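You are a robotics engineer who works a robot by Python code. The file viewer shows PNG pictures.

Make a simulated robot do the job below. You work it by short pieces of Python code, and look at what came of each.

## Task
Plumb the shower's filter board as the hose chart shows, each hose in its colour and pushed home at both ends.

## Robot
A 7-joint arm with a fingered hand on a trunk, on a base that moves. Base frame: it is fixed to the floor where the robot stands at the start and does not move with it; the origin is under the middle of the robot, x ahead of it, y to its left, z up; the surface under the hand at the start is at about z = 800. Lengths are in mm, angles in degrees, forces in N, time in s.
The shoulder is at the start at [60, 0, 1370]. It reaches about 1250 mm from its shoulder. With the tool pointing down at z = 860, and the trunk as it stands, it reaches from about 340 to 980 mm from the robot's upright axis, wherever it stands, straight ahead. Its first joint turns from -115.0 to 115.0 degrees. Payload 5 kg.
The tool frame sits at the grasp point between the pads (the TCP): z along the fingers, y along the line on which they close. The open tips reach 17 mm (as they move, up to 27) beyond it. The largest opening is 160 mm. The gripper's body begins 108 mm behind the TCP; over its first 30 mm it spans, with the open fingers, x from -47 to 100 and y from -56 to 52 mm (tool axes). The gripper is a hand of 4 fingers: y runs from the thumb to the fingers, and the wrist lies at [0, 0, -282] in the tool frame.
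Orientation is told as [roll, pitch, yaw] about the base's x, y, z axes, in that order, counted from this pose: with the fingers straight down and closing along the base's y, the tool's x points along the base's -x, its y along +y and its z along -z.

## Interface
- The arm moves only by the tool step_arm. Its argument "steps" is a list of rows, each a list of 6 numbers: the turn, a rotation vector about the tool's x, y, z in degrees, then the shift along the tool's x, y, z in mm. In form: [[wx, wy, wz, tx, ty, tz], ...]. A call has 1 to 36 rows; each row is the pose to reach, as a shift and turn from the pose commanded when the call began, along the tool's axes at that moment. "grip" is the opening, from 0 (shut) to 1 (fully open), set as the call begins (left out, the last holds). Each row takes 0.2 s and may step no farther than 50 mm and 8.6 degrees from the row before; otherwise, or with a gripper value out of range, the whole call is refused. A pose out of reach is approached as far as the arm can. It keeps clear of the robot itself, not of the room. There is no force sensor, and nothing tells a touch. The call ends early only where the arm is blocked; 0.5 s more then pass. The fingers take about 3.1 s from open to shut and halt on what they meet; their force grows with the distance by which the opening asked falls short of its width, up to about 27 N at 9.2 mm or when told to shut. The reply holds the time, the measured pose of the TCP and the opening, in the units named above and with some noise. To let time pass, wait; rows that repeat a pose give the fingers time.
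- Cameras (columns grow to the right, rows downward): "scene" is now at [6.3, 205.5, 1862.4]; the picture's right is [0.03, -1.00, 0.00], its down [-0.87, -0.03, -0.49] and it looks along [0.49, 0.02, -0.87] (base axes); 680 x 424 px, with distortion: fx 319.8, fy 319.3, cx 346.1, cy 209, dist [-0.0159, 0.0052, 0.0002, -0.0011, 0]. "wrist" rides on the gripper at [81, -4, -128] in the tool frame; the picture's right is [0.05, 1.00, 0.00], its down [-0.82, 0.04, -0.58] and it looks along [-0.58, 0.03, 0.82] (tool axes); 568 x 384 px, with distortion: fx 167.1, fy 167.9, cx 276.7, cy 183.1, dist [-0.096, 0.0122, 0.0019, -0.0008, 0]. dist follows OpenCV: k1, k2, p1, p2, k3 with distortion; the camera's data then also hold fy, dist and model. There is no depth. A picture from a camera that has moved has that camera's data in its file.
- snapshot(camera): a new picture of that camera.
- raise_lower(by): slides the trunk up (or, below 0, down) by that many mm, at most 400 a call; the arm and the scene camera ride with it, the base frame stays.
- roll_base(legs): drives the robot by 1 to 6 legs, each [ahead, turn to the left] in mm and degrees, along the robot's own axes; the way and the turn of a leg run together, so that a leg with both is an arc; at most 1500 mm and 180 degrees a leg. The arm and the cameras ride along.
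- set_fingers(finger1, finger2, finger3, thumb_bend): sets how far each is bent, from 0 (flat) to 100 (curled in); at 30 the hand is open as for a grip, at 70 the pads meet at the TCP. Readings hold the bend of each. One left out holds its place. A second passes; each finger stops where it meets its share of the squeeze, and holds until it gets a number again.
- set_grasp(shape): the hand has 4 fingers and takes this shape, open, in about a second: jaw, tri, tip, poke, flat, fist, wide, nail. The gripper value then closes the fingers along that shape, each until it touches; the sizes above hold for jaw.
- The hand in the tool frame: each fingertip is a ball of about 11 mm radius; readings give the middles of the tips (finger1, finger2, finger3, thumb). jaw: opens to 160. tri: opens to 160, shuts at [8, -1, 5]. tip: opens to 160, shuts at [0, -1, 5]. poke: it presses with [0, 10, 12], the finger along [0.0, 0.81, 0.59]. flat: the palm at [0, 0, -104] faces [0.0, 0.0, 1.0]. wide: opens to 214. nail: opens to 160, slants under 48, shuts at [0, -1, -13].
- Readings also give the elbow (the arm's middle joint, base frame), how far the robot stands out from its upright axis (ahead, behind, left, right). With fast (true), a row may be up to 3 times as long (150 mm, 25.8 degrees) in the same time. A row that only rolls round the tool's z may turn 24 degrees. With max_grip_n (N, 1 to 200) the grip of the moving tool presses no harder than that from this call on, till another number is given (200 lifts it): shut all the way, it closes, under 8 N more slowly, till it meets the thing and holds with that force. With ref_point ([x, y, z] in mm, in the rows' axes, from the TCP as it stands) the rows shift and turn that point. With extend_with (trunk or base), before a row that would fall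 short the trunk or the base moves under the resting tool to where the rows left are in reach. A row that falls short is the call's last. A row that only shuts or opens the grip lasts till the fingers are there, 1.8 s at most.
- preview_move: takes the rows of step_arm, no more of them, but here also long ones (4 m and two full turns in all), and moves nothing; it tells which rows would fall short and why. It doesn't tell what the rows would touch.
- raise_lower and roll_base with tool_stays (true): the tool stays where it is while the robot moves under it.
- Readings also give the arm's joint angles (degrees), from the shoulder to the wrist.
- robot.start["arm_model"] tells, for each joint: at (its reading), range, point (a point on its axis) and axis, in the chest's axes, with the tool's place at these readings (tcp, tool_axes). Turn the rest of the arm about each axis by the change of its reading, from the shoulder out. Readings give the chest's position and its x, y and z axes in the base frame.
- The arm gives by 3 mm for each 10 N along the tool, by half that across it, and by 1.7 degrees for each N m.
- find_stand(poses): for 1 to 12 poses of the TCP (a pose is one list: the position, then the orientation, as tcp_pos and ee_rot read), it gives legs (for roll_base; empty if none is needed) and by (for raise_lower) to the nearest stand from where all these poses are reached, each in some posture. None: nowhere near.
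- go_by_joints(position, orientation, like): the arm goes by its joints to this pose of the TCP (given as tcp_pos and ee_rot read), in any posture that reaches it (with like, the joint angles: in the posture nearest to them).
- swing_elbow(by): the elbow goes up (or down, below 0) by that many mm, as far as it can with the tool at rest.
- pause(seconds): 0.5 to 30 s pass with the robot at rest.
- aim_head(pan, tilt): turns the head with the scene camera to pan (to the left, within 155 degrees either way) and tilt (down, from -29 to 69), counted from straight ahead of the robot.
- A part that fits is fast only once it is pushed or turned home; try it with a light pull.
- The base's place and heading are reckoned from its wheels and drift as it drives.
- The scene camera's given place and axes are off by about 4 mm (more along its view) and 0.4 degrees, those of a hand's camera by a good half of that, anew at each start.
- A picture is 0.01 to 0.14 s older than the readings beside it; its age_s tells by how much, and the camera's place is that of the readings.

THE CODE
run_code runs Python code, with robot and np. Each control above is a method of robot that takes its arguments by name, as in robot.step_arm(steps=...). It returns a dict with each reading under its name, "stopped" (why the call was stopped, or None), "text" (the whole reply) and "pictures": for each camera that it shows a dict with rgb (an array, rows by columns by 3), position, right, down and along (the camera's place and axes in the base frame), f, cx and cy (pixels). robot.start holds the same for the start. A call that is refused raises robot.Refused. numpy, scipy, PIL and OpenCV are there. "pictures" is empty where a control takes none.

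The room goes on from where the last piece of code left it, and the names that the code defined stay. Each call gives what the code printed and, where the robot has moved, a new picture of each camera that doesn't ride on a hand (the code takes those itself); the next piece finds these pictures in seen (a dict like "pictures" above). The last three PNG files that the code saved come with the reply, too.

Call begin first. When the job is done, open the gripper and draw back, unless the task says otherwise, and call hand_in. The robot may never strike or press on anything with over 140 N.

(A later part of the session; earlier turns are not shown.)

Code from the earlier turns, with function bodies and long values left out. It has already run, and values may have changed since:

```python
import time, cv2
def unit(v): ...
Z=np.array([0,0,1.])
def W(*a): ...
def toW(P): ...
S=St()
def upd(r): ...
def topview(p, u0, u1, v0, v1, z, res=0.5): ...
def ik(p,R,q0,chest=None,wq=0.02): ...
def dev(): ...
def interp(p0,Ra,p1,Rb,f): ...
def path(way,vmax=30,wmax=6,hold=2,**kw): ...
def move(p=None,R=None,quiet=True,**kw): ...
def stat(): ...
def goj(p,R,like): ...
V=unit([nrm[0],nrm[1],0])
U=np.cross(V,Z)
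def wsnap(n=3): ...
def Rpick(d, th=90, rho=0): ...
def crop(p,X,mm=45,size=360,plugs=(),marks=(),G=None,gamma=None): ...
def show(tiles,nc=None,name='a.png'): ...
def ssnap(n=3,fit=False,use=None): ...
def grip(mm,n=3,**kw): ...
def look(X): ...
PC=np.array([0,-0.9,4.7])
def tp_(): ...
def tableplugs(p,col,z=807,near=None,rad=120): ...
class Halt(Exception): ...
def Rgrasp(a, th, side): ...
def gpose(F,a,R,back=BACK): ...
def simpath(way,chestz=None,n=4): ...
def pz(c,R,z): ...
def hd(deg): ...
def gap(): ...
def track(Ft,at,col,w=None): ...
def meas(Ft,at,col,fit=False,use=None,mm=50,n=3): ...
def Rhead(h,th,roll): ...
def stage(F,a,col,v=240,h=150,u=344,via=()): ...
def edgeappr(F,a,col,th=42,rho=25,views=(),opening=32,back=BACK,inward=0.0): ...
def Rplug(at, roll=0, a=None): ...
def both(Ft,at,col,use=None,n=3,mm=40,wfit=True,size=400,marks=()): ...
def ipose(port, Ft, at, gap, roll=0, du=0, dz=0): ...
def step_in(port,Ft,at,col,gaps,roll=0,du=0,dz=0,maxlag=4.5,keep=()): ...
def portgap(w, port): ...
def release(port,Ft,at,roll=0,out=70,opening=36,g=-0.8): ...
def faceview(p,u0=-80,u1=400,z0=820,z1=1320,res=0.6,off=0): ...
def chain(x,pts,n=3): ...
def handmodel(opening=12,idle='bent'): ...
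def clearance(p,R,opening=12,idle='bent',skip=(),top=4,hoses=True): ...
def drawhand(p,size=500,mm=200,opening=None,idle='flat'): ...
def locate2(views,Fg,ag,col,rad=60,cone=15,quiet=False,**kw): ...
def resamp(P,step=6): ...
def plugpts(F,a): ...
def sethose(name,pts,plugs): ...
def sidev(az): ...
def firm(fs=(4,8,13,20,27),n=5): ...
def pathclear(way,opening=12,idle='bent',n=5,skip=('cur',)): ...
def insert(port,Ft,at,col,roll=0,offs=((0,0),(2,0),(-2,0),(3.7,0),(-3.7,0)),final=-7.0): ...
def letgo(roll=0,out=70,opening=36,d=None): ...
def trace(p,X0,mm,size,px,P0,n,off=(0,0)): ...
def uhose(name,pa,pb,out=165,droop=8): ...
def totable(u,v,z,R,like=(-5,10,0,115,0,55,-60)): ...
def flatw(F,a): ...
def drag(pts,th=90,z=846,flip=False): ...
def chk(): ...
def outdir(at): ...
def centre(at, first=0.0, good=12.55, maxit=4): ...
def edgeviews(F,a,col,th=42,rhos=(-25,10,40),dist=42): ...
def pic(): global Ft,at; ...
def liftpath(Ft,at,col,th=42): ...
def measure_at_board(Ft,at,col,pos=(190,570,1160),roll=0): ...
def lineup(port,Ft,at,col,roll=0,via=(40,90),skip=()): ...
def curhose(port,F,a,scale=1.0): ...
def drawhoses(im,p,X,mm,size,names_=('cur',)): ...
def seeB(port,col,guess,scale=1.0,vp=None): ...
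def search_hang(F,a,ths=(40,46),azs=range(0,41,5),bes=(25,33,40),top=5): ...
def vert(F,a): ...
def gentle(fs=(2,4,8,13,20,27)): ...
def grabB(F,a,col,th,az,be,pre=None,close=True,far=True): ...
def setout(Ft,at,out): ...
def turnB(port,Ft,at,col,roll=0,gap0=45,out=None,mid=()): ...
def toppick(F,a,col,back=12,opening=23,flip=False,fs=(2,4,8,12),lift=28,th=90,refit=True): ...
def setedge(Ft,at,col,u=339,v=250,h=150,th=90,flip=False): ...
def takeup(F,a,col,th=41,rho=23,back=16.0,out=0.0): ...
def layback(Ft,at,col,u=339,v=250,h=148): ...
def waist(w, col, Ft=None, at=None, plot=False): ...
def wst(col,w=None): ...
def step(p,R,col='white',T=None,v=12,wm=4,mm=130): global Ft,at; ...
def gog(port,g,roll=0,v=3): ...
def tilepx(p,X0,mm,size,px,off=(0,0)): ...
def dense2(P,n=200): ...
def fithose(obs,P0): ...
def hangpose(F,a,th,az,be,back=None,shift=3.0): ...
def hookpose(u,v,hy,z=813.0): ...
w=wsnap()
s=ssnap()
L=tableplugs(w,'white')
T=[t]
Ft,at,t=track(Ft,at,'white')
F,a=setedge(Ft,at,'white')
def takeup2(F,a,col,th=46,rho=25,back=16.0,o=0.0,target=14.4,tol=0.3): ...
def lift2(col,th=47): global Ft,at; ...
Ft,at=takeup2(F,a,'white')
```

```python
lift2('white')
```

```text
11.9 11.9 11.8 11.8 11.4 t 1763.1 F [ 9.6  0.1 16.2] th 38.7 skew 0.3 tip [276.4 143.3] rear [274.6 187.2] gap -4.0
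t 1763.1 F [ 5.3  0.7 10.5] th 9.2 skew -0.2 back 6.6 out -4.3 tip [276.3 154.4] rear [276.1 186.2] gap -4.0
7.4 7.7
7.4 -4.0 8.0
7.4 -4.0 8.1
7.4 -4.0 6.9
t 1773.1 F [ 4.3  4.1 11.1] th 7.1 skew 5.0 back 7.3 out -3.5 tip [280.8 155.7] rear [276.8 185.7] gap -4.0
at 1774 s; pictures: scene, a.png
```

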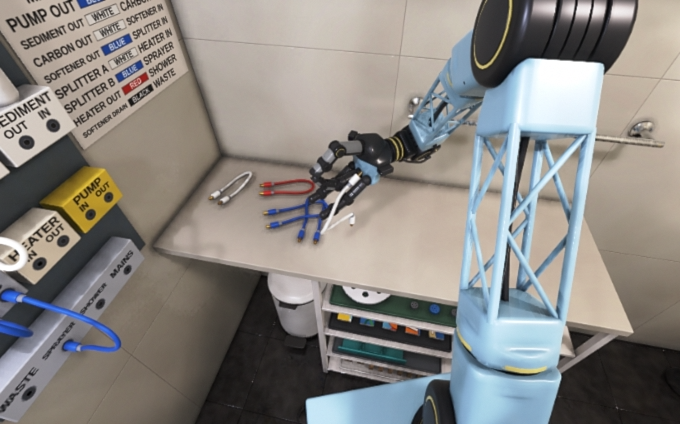

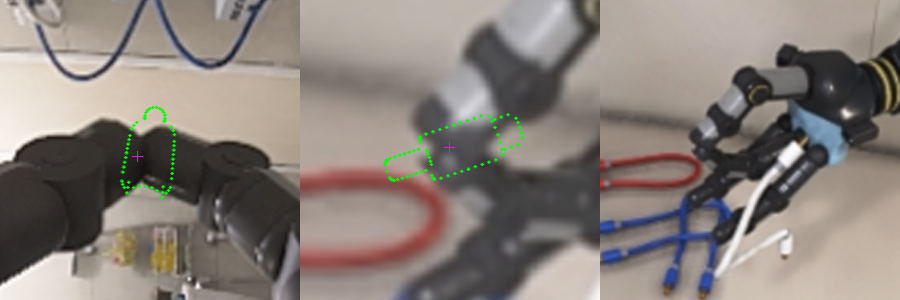

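```python
def chk():
    if S.open<9 or gap()<7: raise Halt('grip lost/weak %s %.1f'%(S.open,gap()))
way=[(W(520,290,1030),Rhead(75,47,0)),(W(535,260,975),Rhead(70,47,10))]
print(pathclear(way));path(way,vmax=10,wmax=2)
look(W(520,230,880))
s=ssnap();w=wsnap()
show([crop(s,S.cp-Z*50,200,600),cv2.resize(w['rgb'],(888,600))[:,144:744]])
```

```text
('wrist/bar', -11)
at 1782 s; pictures: scene, a.png
```

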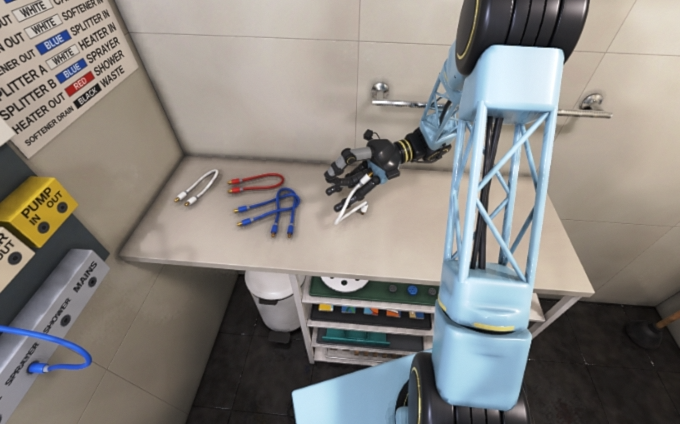

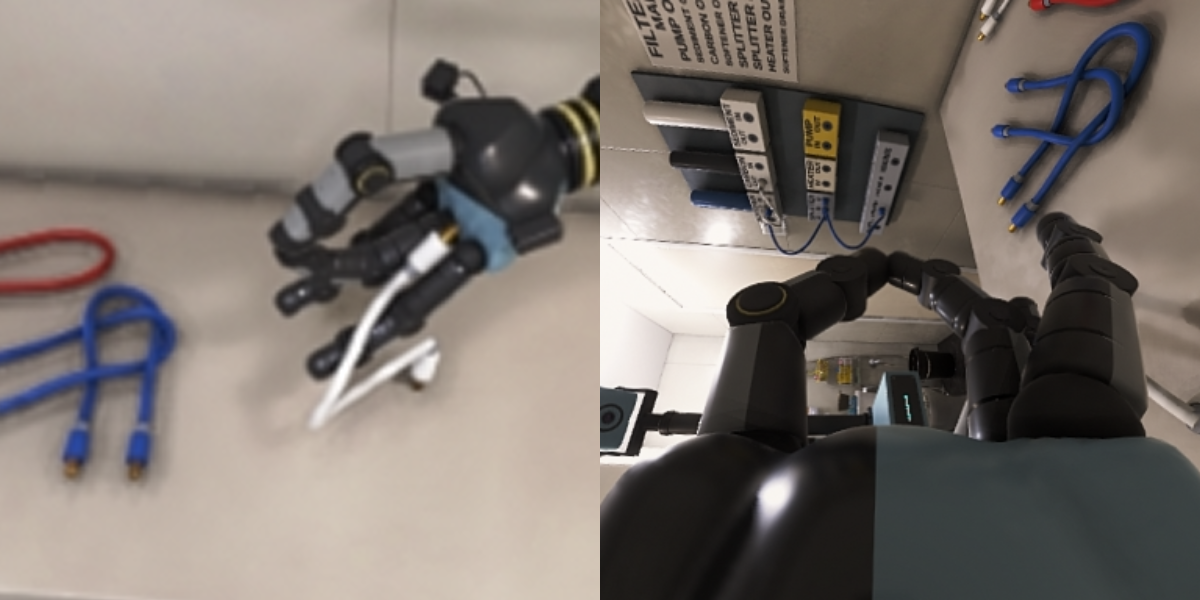

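```python
def spath(way,opening=12,idle='bent',lim=0,skip=('cur',),**kw):
    p0,Ra=S.cp,S.cR;worst=('',999)
    for p,R in way:
        p=p0 if p is None else p;R=Ra if R is None else R
        for f in np.linspace(0,1,7)[1:]:
            c=clearance(*interp(p0,Ra,p,R,f),opening,idle,hoses=False,top=1)[0]
            if c[1]<worst[1]: worst=c
        p0,Ra=p,R
    if worst[1]<lim: raise Halt('too close %s'%(worst,))
    return path(way,**kw)
spath([(W(535,255,935),Rhead(70,47,35)),(W(540,245,900),Rhead(70,47,65))],vmax=7,wmax=2.5)
s=ssnap(2);T=[crop(s,S.cp-Z*40,200,450)]
spath([(W(550,225,880),Rhead(70,60,90))],vmax=7,wmax=2.5)
s=ssnap(2);T+=[crop(s,S.cp-Z*40,200,450)]
w=wsnap(2);show(T+[cv2.resize(w['rgb'],(666,450))[:,108:558]])
```

```text
at 1793 s; pictures: scene, a.png
```

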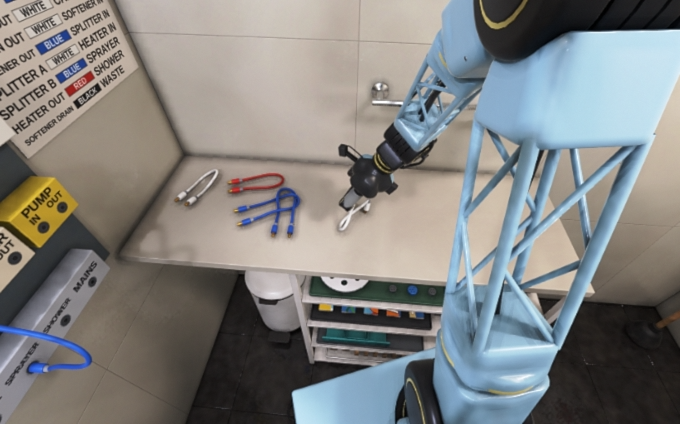

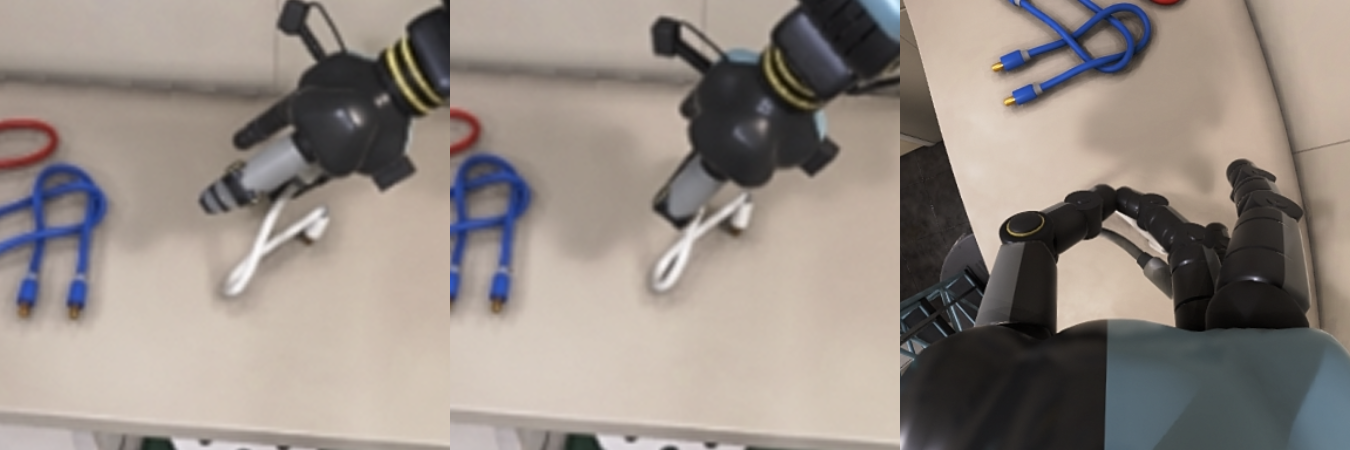

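```python
spath([(W(548,265,850),Rhead(70,65,90)),(W(560,275,835),Rhead(70,85,90))],vmax=6,wmax=2.5)
s=ssnap(2);w=wsnap(2);T=[crop(s,S.cp-Z*20,160,400),cv2.resize(w['rgb'],(592,400))[:,96:496]]
grip(120,10,max_grip_n=200)
s=ssnap(2);w=wsnap(2);T+=[crop(s,S.cp-Z*20,160,400),cv2.resize(w['rgb'],(592,400))[:,96:496]]
show(T,2)
```

```text
at 1801 s; pictures: scene, a.png
```

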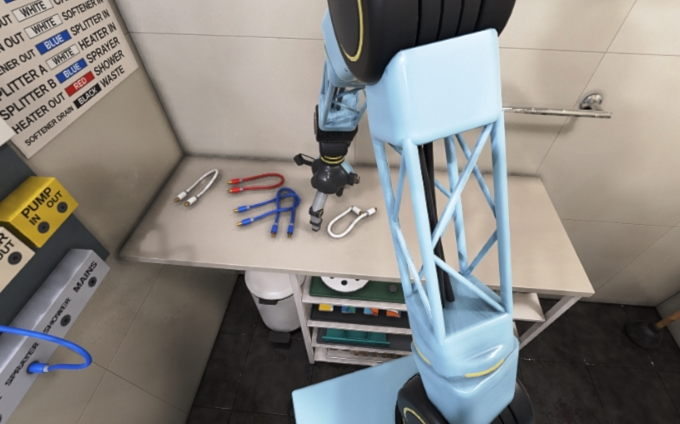

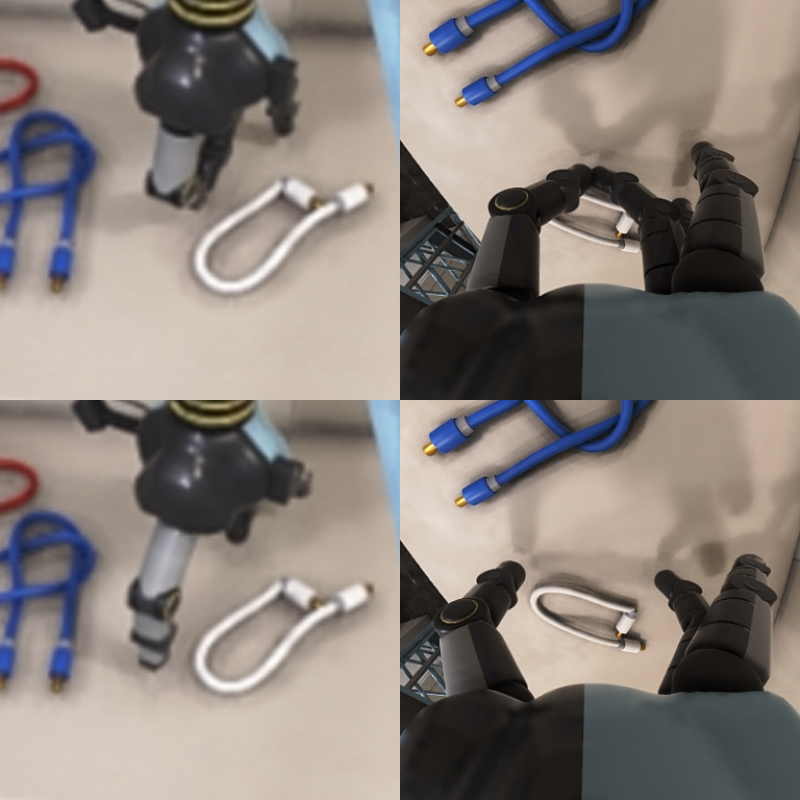

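```python
spath([(S.cp+Z*45,None),(W(575,215,885),Rpick(hd(60)))],vmax=15);grip(160,4)
w=wsnap();s=ssnap()
L=tableplugs(w,'white')
for F,a,sc in L: print(toW(F),np.degrees(np.arctan2(a@V,a@U)),sc)
show([topview(w,440,700,80,340,807,0.45),crop(s,W(570,220,807),150,578)])
```

```text
[570.37 183.03 807.  ] -123.14209043395141 0.7069243697478993
at 1805 s; pictures: scene, a.png
```

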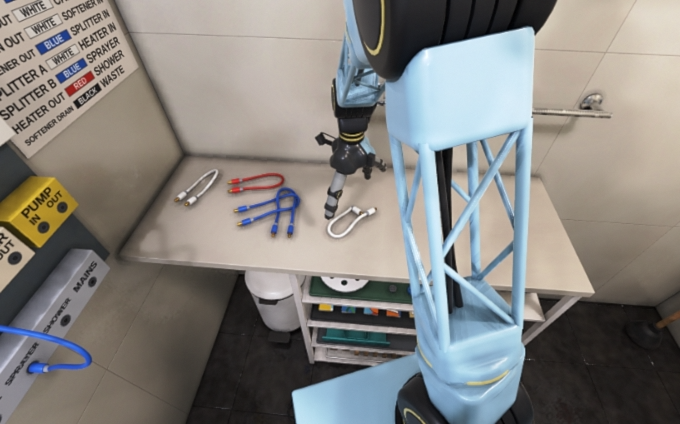

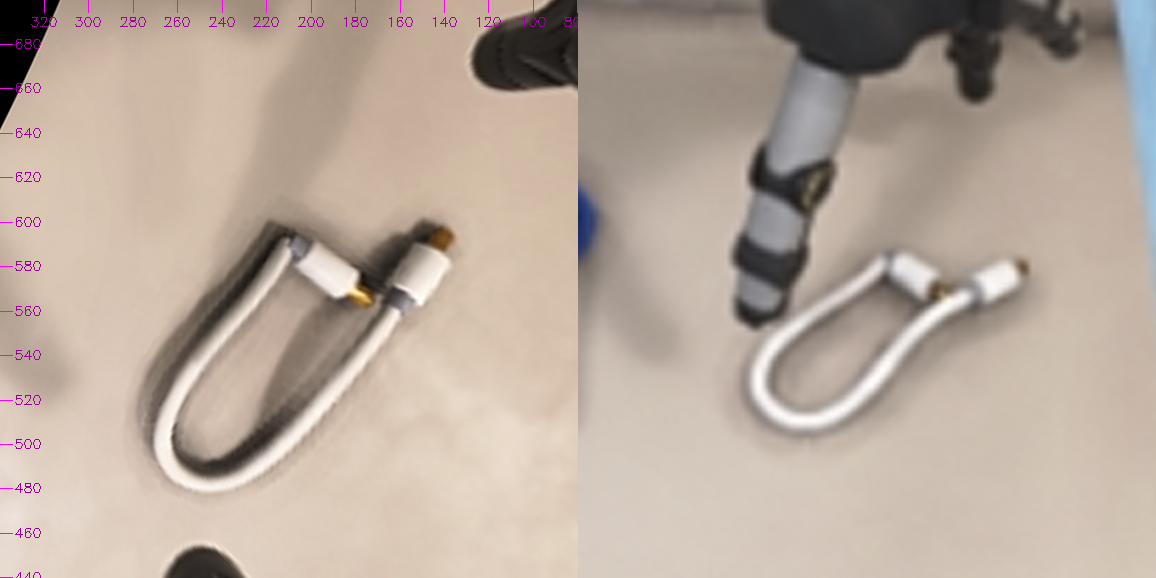

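```python
F,a=W(570.4,183,807),hd(-125)
Ft,at,t=toppick(F,a,'white',flip=True,lift=10,back=13)
p0=S.cp-Z*10;n=hd(229);T=[t]
for k,ang in enumerate((30,60,90,120,150,172)):
    r=55;move(p0+n*r*(1-np.cos(np.radians(ang)))+Z*(0.9*r*np.sin(np.radians(ang))),None,vmax=6,hold=0)
    if k in(2,5): T.append(crop(ssnap(2),W(540,180,820),130,300))
    print(S.open,end=' ')
grip(50,5,max_grip_n=200);move(S.cp+Z*55,None,vmax=10);grip(160,6)
w=wsnap();show(T+[topview(w,400,700,30,330,807,1.0)])
```

```text
plug F [570.27 183.18 803.71] a [-0.579, -0.767, -0.277] [(51, 0.16)] sd [0.94 0.69 2.13 0.39 1.01]
dev [ 1.32 -0.04  0.8 ]
open [12.7, 12.7, 12.7]
t 1821.5 F [-12.1  -1.   13.5] th -74.4 skew 0.3 tip [273.3 184.8] rear [274.8 153.3] gap 10.6
12.7 12.7 12.7 12.9 12.8 0.0
at 1839 s; pictures: scene, a.png
```

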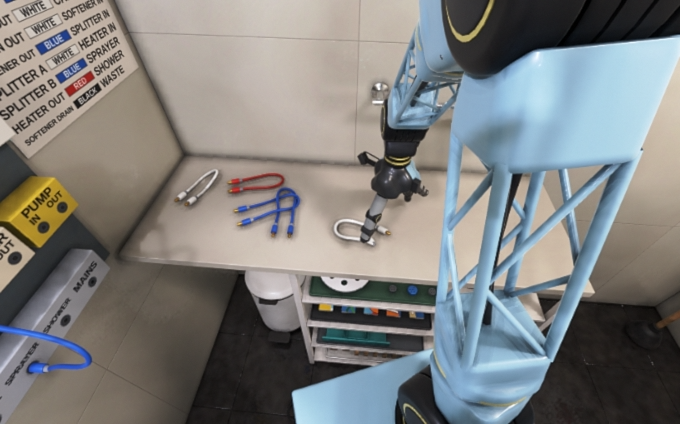

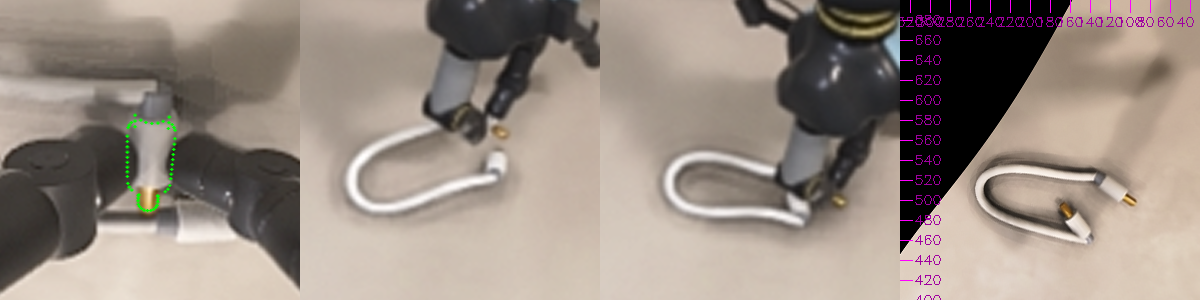

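```python
spath([(W(500,150,875),Rpick(hd(90)))],vmax=15)
w=wsnap();s=ssnap()
L=tableplugs(w,'white')
for F,a,sc in L: print(toW(F),np.degrees(np.arctan2(a@V,a@U)),sc)
T=[topview(w,410,590,70,280,807,0.3)]
spath([(W(500,40,860),Rhead(90,50,90))],vmax=15)
w2=wsnap();T.append(cv2.resize(crop(w2,W(495,170,807),100,600),(700,600)))
show(T)
```

```text
[483.94 159.09 807.  ] 44.85790956604861 0.6231932773109243
at 1844 s; pictures: scene, a.png
```

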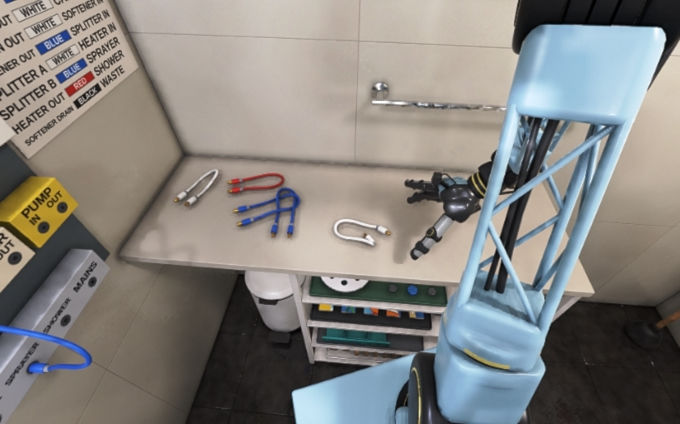

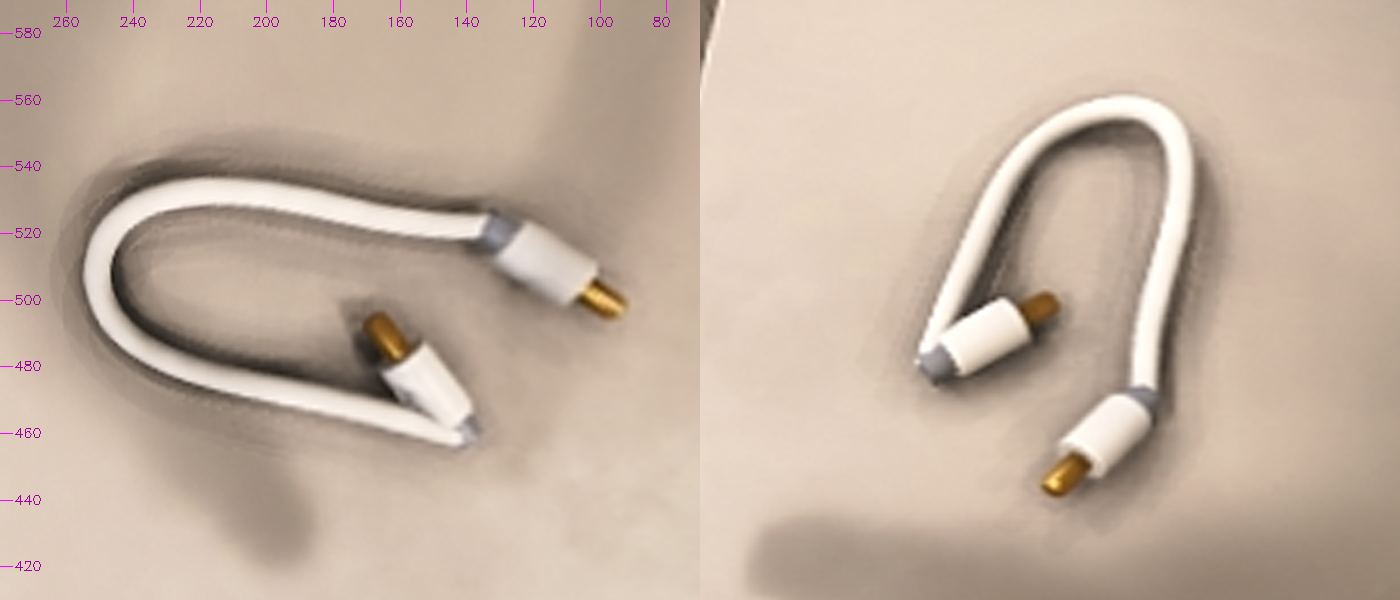

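```python
spath([(W(505,110,885),Rpick(hd(150))),(W(510,112,870),Rpick(hd(237)))],vmax=15,wmax=7)
F,a=W(505,103,807),hd(237)
Ft,at,t=toppick(F,a,'white')
T=[t,crop(ssnap(2),W(510,160,820),130,300)]
drag([(545,105,225),(545,115,190),(510,145,160)])
Ft,at,t=track(Ft,at,'white');T+=[t,crop(ssnap(2),W(560,140,820),130,300)]
show(T)
```

```text
plug F [505.62 109.82 808.49] a [-0.569, -0.815, 0.108] [(68, 0.11)] sd [0.46 0.4  1.44 0.38 1.27]
dev [-0.25 -0.05  0.4 ]
open [13.7, 13.0, 13.0]
t 1866.5 F [14.  -0.4  9.2] th 99.9 skew -1.5 tip [275.9 142. ] rear [274.9 179.5] gap 10.1
Traceback (most recent call last):
  File "code155", line 5, in <module>
    drag([(545,105,225),(545,115,190),(510,145,160)])
    ~~~~^^^^^^^^^^^^^^^^^^^^^^^^^^^^^^^^^^^^^^^^^^^^^
  File "code88", line 26, in drag
    if S.open<6: raise Halt('lost while dragging at %s'%((u,v,h),))
                 ^^^^^^^^^^^^^^^^^^^^^^^^^^^^^^^^^^^^^^^^^^^^^^^^^^
Halt: lost while dragging at (545, 105, 225)
at 1868 s; pictures: scene
```

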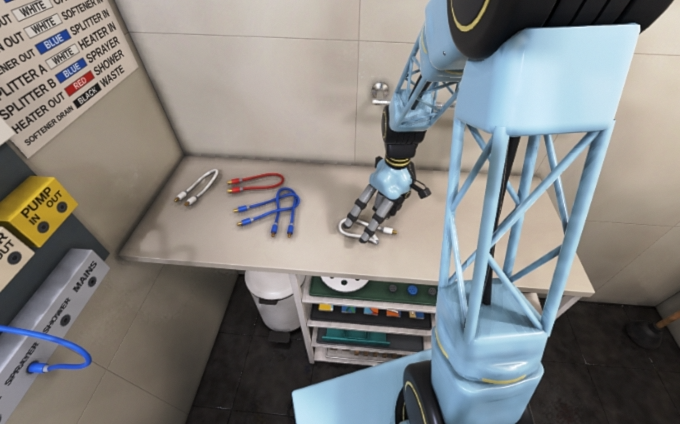

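```python
grip(120,8,max_grip_n=200);move(W(520,120,875),Rpick(hd(215)),vmax=15)
w=wsnap()
show(T+[cv2.resize(topview(w,410,620,60,270,807,0.35),(300,300))])
```

```text
at 1873 s; pictures: scene, a.png
```

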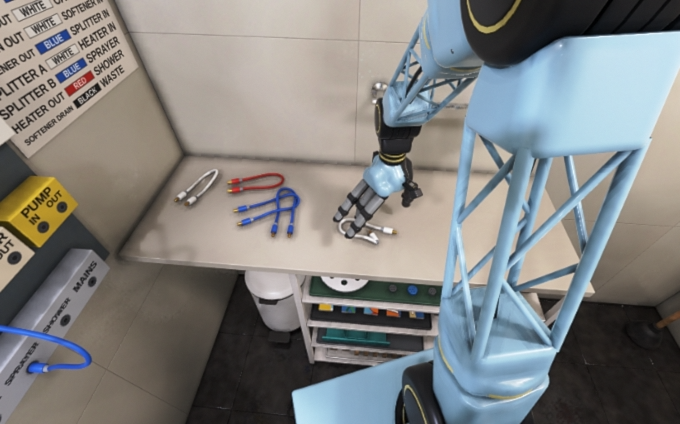

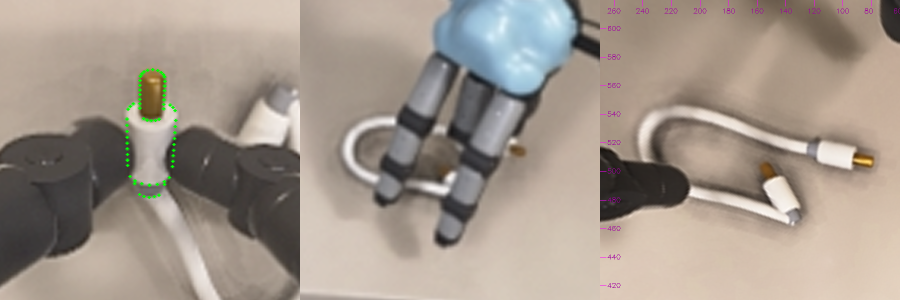

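```python
grip(100,3,max_grip_n=200)
spath([hookpose(520,212,175,865)],100,'flat',wmax=7)
w=wsnap();T=[topview(w,410,620,60,270,807,0.5)]
cv2.drawMarker(T[0],(int((270-212)/0.5),int((620-518)/0.5)),(255,0,255),cv2.MARKER_CROSS,12,1)
show(T);stat()
```

```text
t 1877.3 cmdW [581.76 206.6  872.  ] dev [-1.18 -0.26 -1.1 ] [-0.06  0.41 -0.24] q [   3.   19.    2.  116.   -1.   45. -155.] elbW [ 251.   83. 1450.] chest 989.1 open 99.7
at 1877 s; pictures: scene, a.png
```

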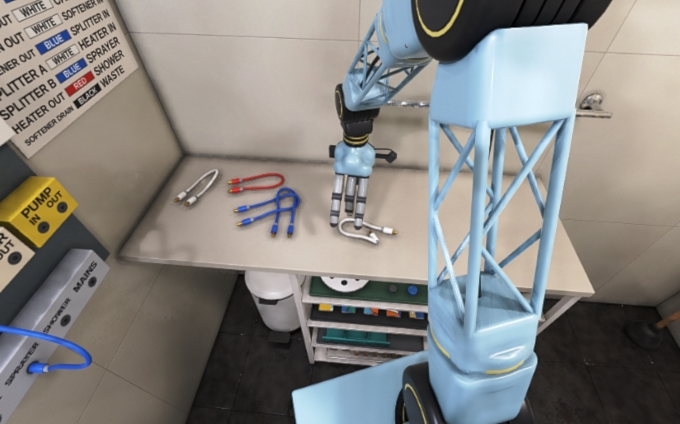

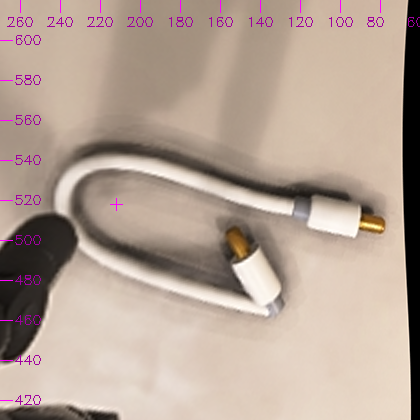

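```python
move(*hookpose(516,214,175,825),vmax=10,hold=0);move(*hookpose(516,214,175),vmax=4);print(toW(dev()[0]))
spath([hookpose(545,236,182),hookpose(585,240,160),hookpose(610,205,120)],100,'flat',lim=-1,vmax=8,wmax=4,hold=0)
T=[crop(ssnap(2),W(560,160,820),150,400)]
spath([hookpose(612,140,90),hookpose(605,60,85),hookpose(600,0,85)],100,'flat',lim=-1,vmax=8,wmax=4)
move(S.cp+Z*50,None,vmax=10)
spath([(W(570,110,880),Rpick(hd(95)))],vmax=20,wmax=7);grip(120,3)
w=wsnap()
for F,a,sc in tableplugs(w,'white'): print(toW(F),np.degrees(np.arctan2(a@V,a@U)),sc)
show(T+[topview(w,460,700,-40,220,807,0.6)])
```

```text
[0.46 0.27 0.3 ]
at 1899 s; pictures: scene, a.png
```

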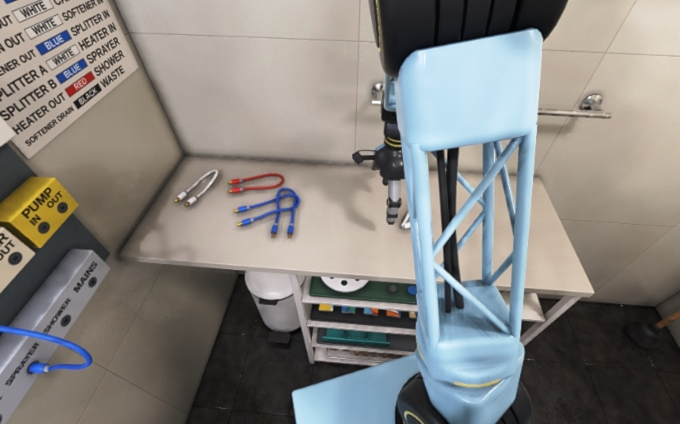

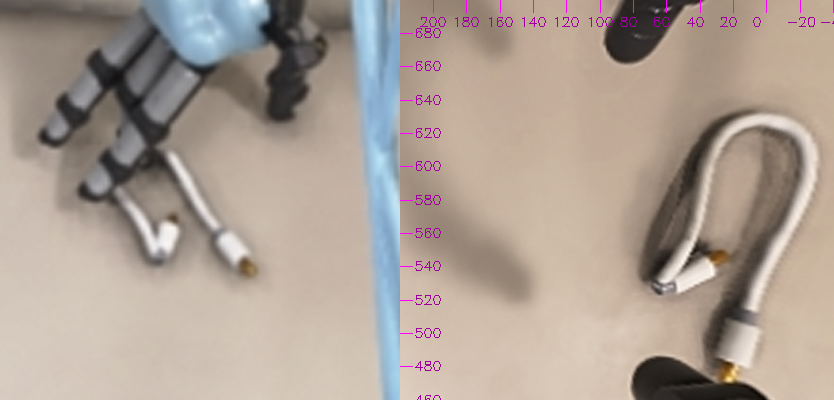

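```python
spath([(W(495,15,870),Rpick(hd(170)))],vmax=20,wmax=7)
w=wsnap();L=tableplugs(w,'white',near=W(480,18,807),rad=30)
for F,a,sc in L: print(toW(F),np.degrees(np.arctan2(a@V,a@U)),sc)
F,a=(L[0][:2] if L else (W(481,18,807),hd(170)))
Ft,at,t=toppick(F,a,'white',lift=22)
T=[t]
drag([(485,45,145),(490,110,105),(497,180,95),(493,235,115),(460,258,140),(400,255,152),(350,250,150)],z=840)
Ft,at,t=track(Ft,at,'white');T.append(t)
look(W(400,250,807));T.append(crop(ssnap(2),W(420,230,807),170,300));show(T)
```

```text
plug F [484.53  20.34 807.86] a [-0.962, 0.271, 0.035] [(67, 0.13)] sd [0.38 0.2  1.01 0.53 1.31]
dev [0.9  0.49 0.9 ]
open [10.2, 10.2, 10.2]
t 1918.6 F [13.  -0.1 10.6] th 93.1 skew -0.4 tip [276.5 141.5] rear [274.4 181.8] gap 10.5
t 1935.9 F [14.1 -0.2  9.9] th 93.1 skew 1.0 tip [276.8 140.7] rear [273.7 181.3] gap 10.5
at 1937 s; pictures: scene, a.png
```

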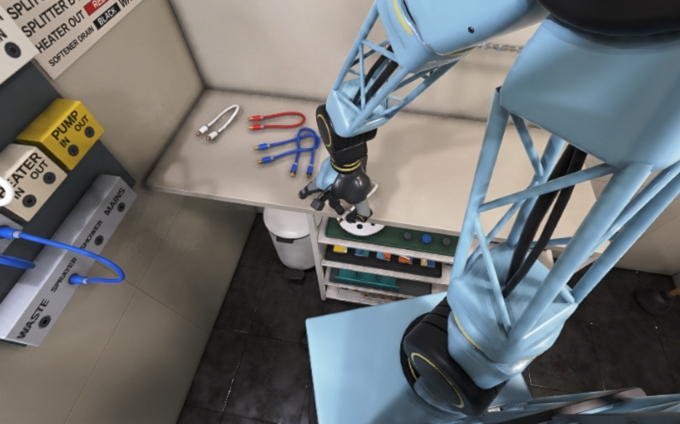

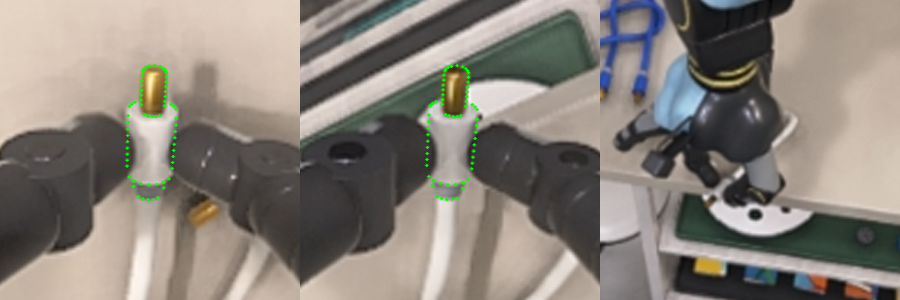

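```python
F,a=setedge(Ft,at,'white',u=343)
print(toW(F),toW(a))
```

```text
t 1939.6 F [13.4 -0.1 11. ] th 92.1 skew 0.8 tip [276.9 140.8] rear [273.9 181.5] gap 10.5
plug F [332.53 254.91 795.8 ] a [-0.839, 0.486, -0.244] [(64, 0.3), (61, 0.29), (38, 0.26)] sd [0.11 0.11 0.2  0.5  0.71]
[332.53 254.91 795.8 ] [-0.84  0.49 -0.24]
at 1952 s; pictures: scene, a.png
```

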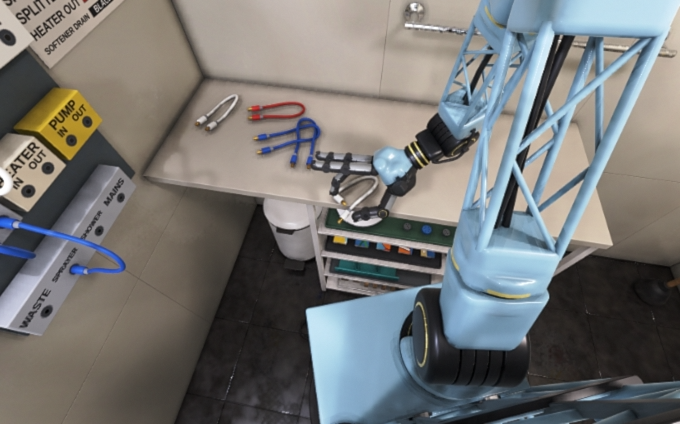

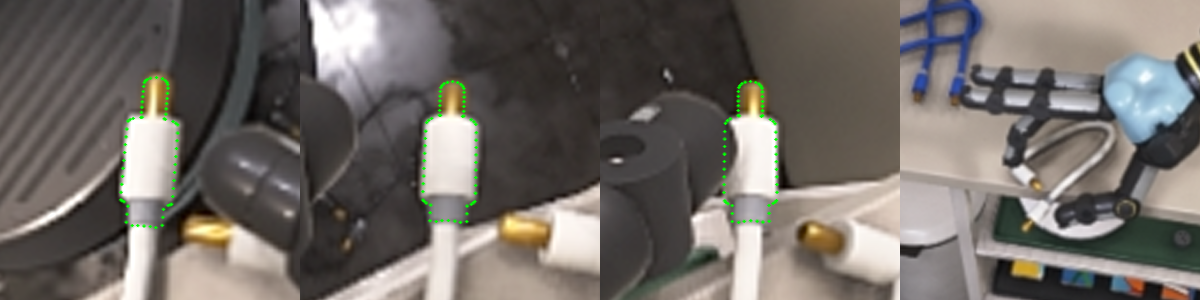

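```python
F0,a0=F.copy(),a.copy()
def takeup2(F,a,col,th=46,rho=25,back=16.0,o=0.0,target=14.3,tol=0.25):
    d=unit([a[0],a[1],0]);side=np.cos(np.radians(rho))*Z+np.sin(np.radians(rho))*np.cross(Z,d)
    R=Rgrasp(a,th,side);tg=gpose(F,a,R,back);side=-(R@outdir(R.T@a))
    c=clearance(tg,R,30,'both',top=3);print(c)
    if c[0][1]<-3: raise Halt('too close')
    grip(30,1,max_grip_n=200);move(tg+side*30,R);grip(28,3);T=[]
    for it in range(6):
        move(tg+side*o,R,vmax=5,hold=3)
        grip(21,2);grip(17,2);grip(0,8,max_grip_n=2)
        x,w=wst(col);print('o',round(o,1),'dev',round(dev()[0]@side,1),'open',S.open,'gap',round(gap(),1),'waist',x)
        T.append(crop(w,S.cp+S.cR@PC,25,200,gamma=0.6))
        if abs(x-target)<=tol: break
        o+=np.clip((x-target)/0.5,-4,2.5)*0.8
        grip(24,4,max_grip_n=200)
    else:
        show(T);raise Halt('not centred')
    firm(n=4);x,w=wst(col);print('waist',x)
    Ft,at,t=track(S.cR.T@(F-S.cp)+np.array([0,1.5,0]),S.cR.T@a,col,w)
    show(T+[crop(w,S.cp+S.cR@PC,25,200,gamma=0.6)],name='b.png')
    return setout(Ft,at,0),at
Ft,at=takeup2(F,a,'white',th=49,rho=20,o=0.5)
```

```text
[('f2/counter', 3), ('f3/counter', 8), ('th/counter', 18)]
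o 0.5 dev 0.2 open 13.5 gap 16.1 waist 13.8
o -0.3 dev -1.1 open 13.6 gap 15.1 waist 14.7
o 0.3 dev -0.2 open 11.2 gap 14.9 waist 14.2
open [12.7, 12.0, 11.9, 12.0, 11.6]
waist 11.6
t 1980.9 F [ 6.8  0.3 25. ] th 47.6 skew -0.7 tip [276.3 141.7] rear [275.1 185. ] gap 9.8
at 1981 s; pictures: scene, b.png
```

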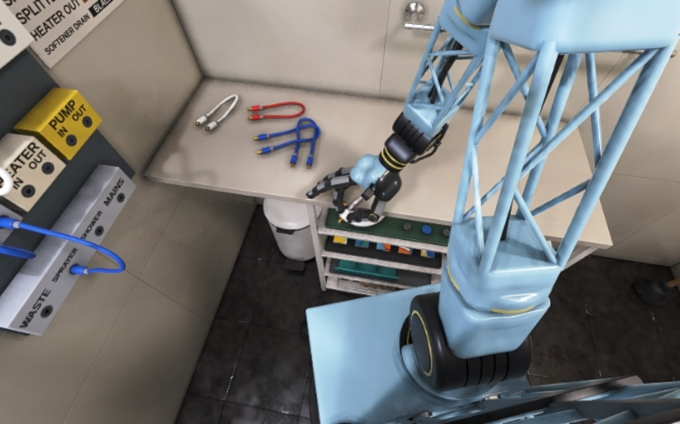

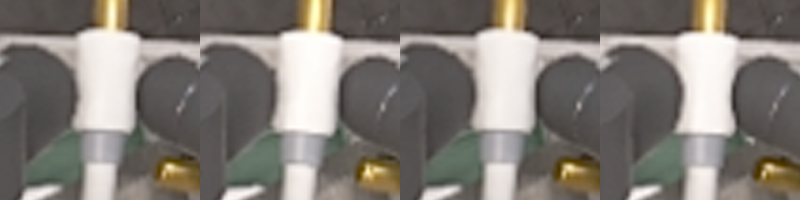

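```python
def takeup2(F,a,col,th=46,rho=25,back=16.0,o=0.0,target=14.45,tol=0.25,fs=(4,8,14),near=False):
    d=unit([a[0],a[1],0]);side=np.cos(np.radians(rho))*Z+np.sin(np.radians(rho))*np.cross(Z,d)
    R=Rgrasp(a,th,side);tg=gpose(F,a,R,back);side=-(R@outdir(R.T@a))
    c=clearance(tg,R,30,'both',top=3);print(c)
    if c[0][1]<-3: raise Halt('too close')
    grip(28,3 if near else 1,max_grip_n=200)
    if not near: move(tg+side*30,R);grip(28,3)
    T=[]
    for it in range(6):
        move(tg+side*o,R,vmax=5,hold=3)
        grip(21,2);grip(17,2);grip(0,8,max_grip_n=2)
        x,w=wst(col);print('o',round(o,1),'dev',round(dev()[0]@side,1),'open',S.open,'gap',round(gap(),1),'waist',x)
        T.append(crop(w,S.cp+S.cR@PC,25,200,gamma=0.6))
        if abs(x-target)<=tol: break
        o+=np.clip((x-target)/0.5,-4,2.5)*0.7
        grip(24,4,max_grip_n=200)
    else:
        show(T);raise Halt('not centred')
    for f in fs: grip(0,4,max_grip_n=f);x,w=wst(col);print(f,'N open',S.open,round(gap(),1),'waist',x)
    Ft,at,t=track(S.cR.T@(F-S.cp)+np.array([0,1.5,0]),S.cR.T@a,col,w)
    show(T+[crop(w,S.cp+S.cR@PC,25,200,gamma=0.6)],name='b.png')
    return setout(Ft,at,0),at
Ft,at=takeup2(F0,a0,'white',th=49,rho=20,o=0.0,near=True)
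T=[]
look(W(450,280,950))
step(S.cp+Z*25+U*10,S.cR,T=None)
step(W(420,235,860),Rhead(125,47,100),T=T)
step(W(450,250,890),Rhead(105,47,75),T=T)
step(W(460,255,925),Rhead(95,47,50),T=T)
step(W(460,290,1000),Rhead(86,47,32),T=T)
show(T,4)
```

```text
[('f2/counter', 3), ('f3/counter', 8), ('th/counter', 18)]
o 0.0 dev 0.1 open 16.3 gap 16.3 waist 14.5
4 N open 16.5 15.1 waist 13.8
8 N open 13.8 12.8 waist 12.5
14 N open 13.5 11.9 waist 11.8
t 1991.0 F [10.1 -0.7 17.6] th 46.7 skew -1.3 tip [275.2 141.4] rear [274.5 186.7] gap 11.9
t 1993.4 F [10.1 -0.6 17.6] th 46.8 skew -1.1 tip [275.4 141.4] rear [274.4 186.7] gap 11.9
   open 13.5 waist 11.8
t 1995.9 F [11.3 -0.4 15.7] th 49.6 skew -0.4 tip [275.9 140.7] rear [274.4 187. ] gap 11.9
   open 13.5 waist 11.7
t 1998.4 F [11.6 -0.4 15.1] th 51.1 skew -0.6 tip [275.8 140.5] rear [274.4 187.2] gap 11.9
   open 13.4 waist 9.6
t 2001.7 F [11.  -1.  15.8] th 49.4 skew -2.2 tip [274.8 141. ] rear [274.7 187.2] gap 11.9
   open 13.1 waist 7.3
t 2005.2 F [11.1 -0.6 15.6] th 54.6 skew -2.8 tip [275.1 140.6] rear [275.4 187.3] gap 11.9
   open 12.9 waist 9.9
at 2006 s; pictures: scene, b.png, a.png
```

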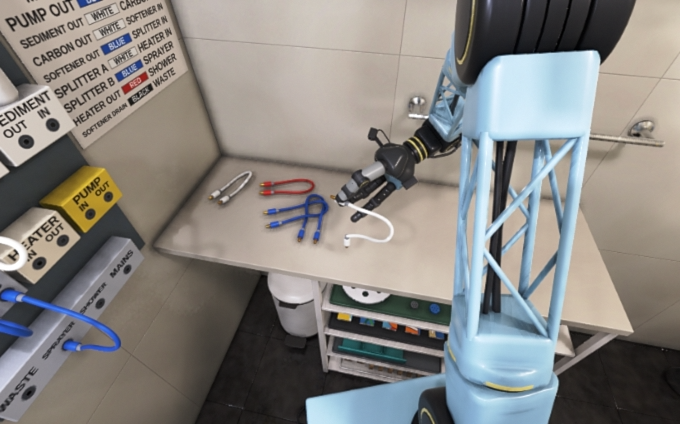

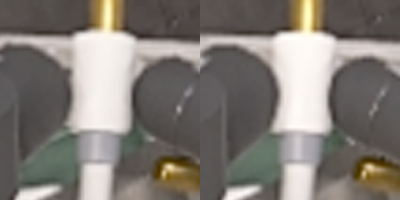

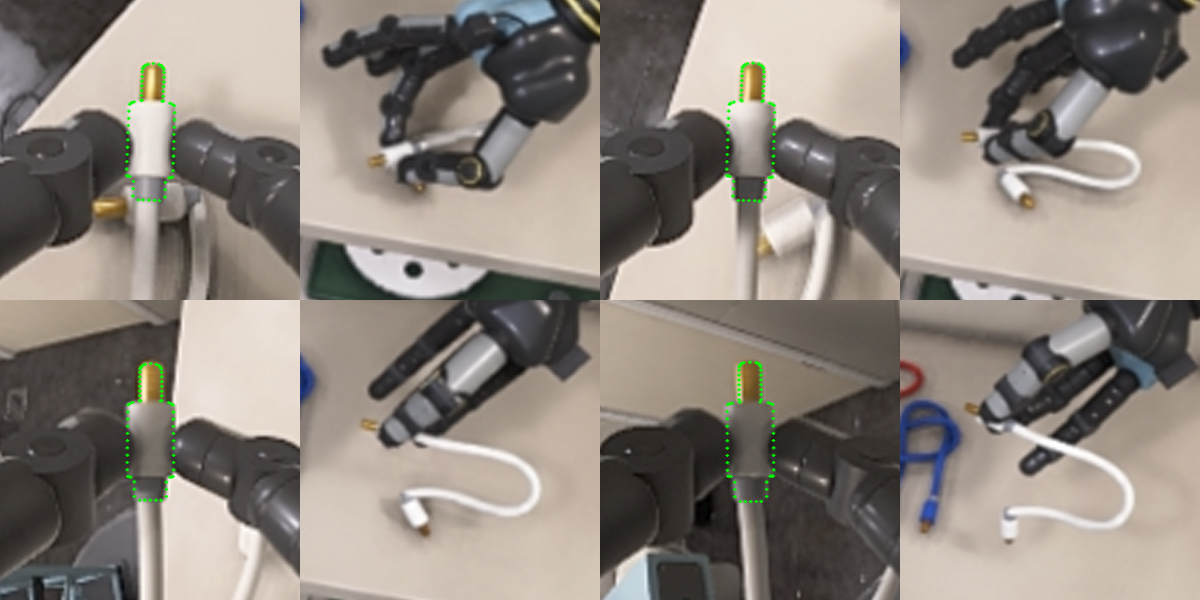

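```python
Ft,at,t,s=meas(setout(Ft,at,0),at,'white');print(S.open)
for p in [(460,340,1040),(450,280,1010),(450,360,1070)]:
    move(W(*p),None,vmax=16,hold=3);print(S.open,round(gap(),1))
upd(robot.pause(seconds=5));print(S.open,round(gap(),1))
Ft,at,t2,s=meas(Ft,at,'white')
for roll in (20,25,30,35): print(roll,clearance(*ipose('CAR_IN',Ft,at,-2,roll),skip=('cur',),top=5))
show(t2+[crop(s,S.cp-S.cR@at*45-Z*25,150,300)])
```

```text
t 2005.2 F [12.2 -1.  13.8] th 48.1 skew -3.9 back 15.1 out -1.4 tip [274.4 140.6] rear [275.8 187.4] gap 11.9
12.9
0.0 -4.1
0.0 -4.1
0.0 -4.1
0.0 -4.1
t 2023.1 F [12.4  0.2 12.6] th 57.2 skew 0.1 back 14.7 out -0.1 tip [276.8 140.3] rear [274.6 188.1] gap -4.1
20 [('cam/row1', -2), ('th/row1', 0), ('f2/row1', 1), ('cam/cans', 8), ('f1/row1', 13)]
25 [('th/row1', 0), ('f2/row1', 1), ('cam/cans', 4), ('cam/row1', 6), ('f1/row1', 9)]
30 [('th/row1', 0), ('f2/row1', 1), ('cam/cans', 2), ('f1/row1', 6), ('th/cans', 15)]
35 [('th/row1', 0), ('f2/row1', 1), ('f1/row1', 1), ('cam/cans', 2), ('th/cans', 15)]
at 2023 s; pictures: scene, a.png
```

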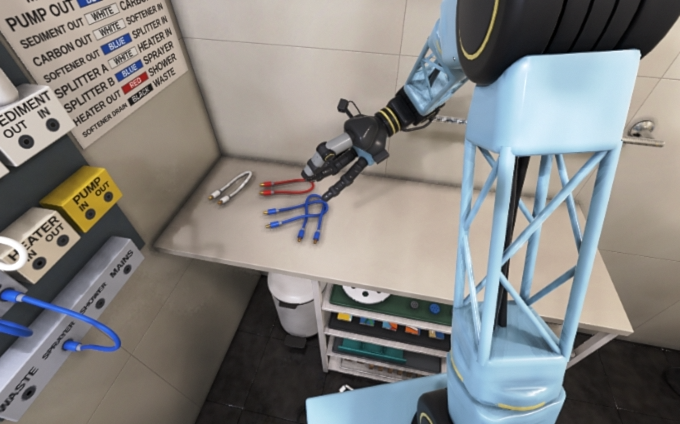

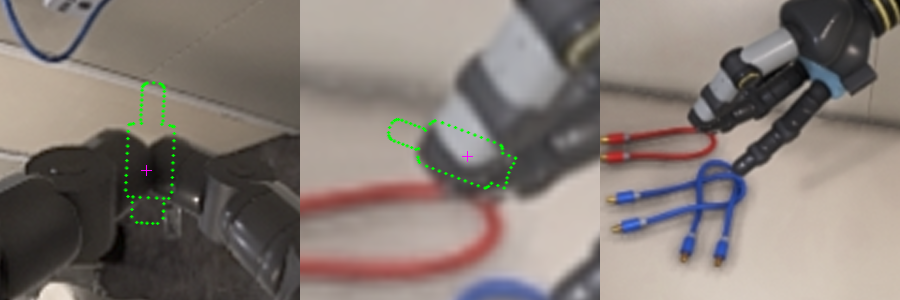

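```python
grip(160,2,max_grip_n=200)
totable(330,330,900,Rpick(hd(60)))
look(W(330,250,0));w=wsnap();s=ssnap();stat()
show([topview(w,50,550,-50,600,6,1.0),topview(s,50,550,-50,600,6,1.0)])
```

```text
t 2028.4 cmdW [330. 330. 900.] dev [-0.04 -0.1   0.5 ] [-0.15 -0.26 -0.04] q [-28.   3.  -0. 134.  -0.  43.  79.] elbW [ 100.   70. 1486.] chest 990.1 open 159.2
at 2028 s; pictures: scene, a.png
```

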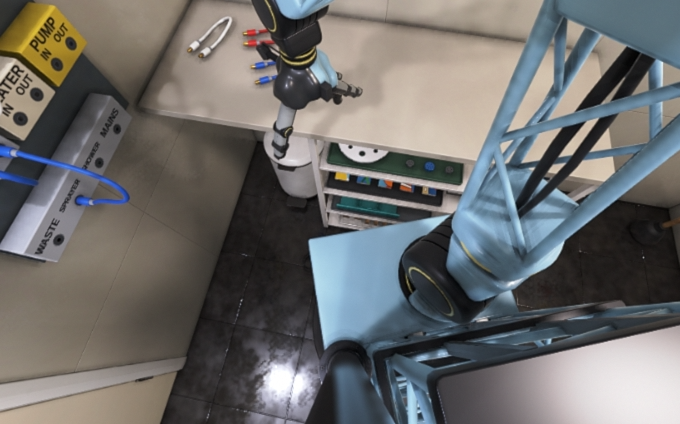

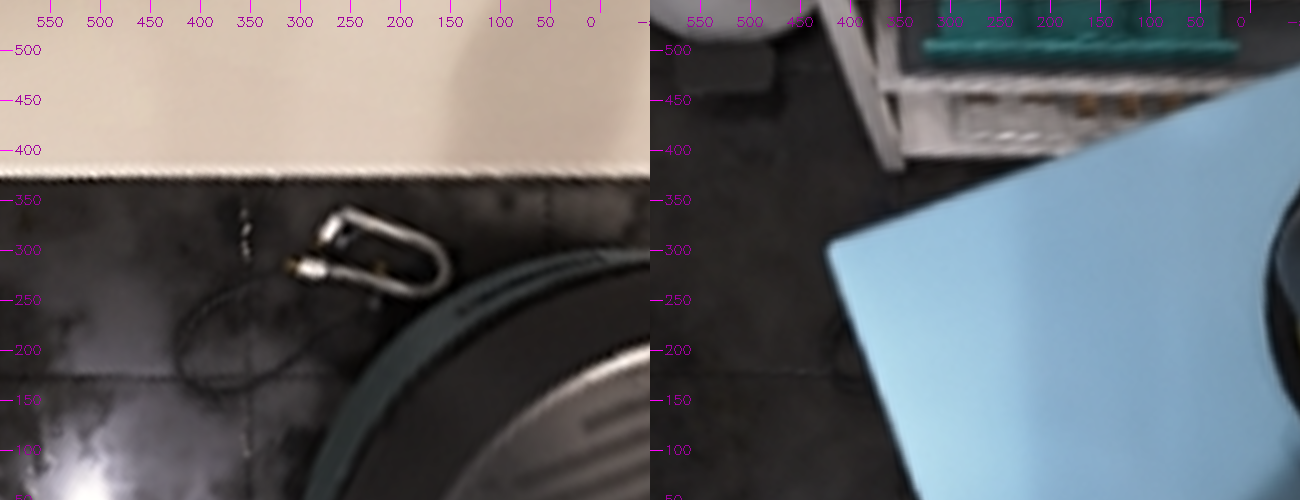

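```python
c=np.array(s['position']);X=W(190,470,1330);vw=unit(X-c);print(toW(c),np.linalg.norm(X-c))
z=unit(np.cross(Z,vw));R=np.stack([vw,np.cross(z,vw),z],1)
q,e,el,wr=ik(X,R,np.array([-3,10,20,120,80,90,50.]));print(q.round(),e,el,wr,clearance(X,R,160,'flat'))
move(W(330,400,1050),Rhead(80,60,60),vmax=25,wmax=6)
goj(X,R,q);look(X);T=[]
for sh in ('tip','nail'):
    upd(robot.set_grasp(shape=sh));grip(16,16,max_grip_n=200);print(sh,tp_())
    s=ssnap(4);w=wsnap(4);T+=[crop(s,S.cp+S.cR@np.array([0,0,-15.]),60,480,gamma=0.6),crop(w,S.cp,45,480,gamma=0.6)]
show(T,2)
```

```text
[ -74.18  179.3  1478.95] 420.0954460767512
[  4.  -6.  19. 121.  86. 102.  84.] 0.004060238576915968 [  42.45   32.41 1490.94] [ 398.48  280.4  1330.04] [('f2/white1', 188), ('f1/white1', 190), ('wrist/shelf', 201), ('f2/blue1', 208)]
tip [30.1, 123.0, -12.8] [0.2, 18.1, 6.3] [-30.6, 124.7, -14.7] [-1.2, -21.1, 3.8] open 17.1 bend [2.0, 66.0, 1.0, 66.0]
nail [29.8, 122.2, -12.7] [-0.3, 17.8, -12.7] [-30.6, 124.7, -14.7] [-0.4, -20.9, -14.2] open 16.3 bend [3.0, 71.0, 1.0, 57.0]
at 2050 s; pictures: scene, a.png
```

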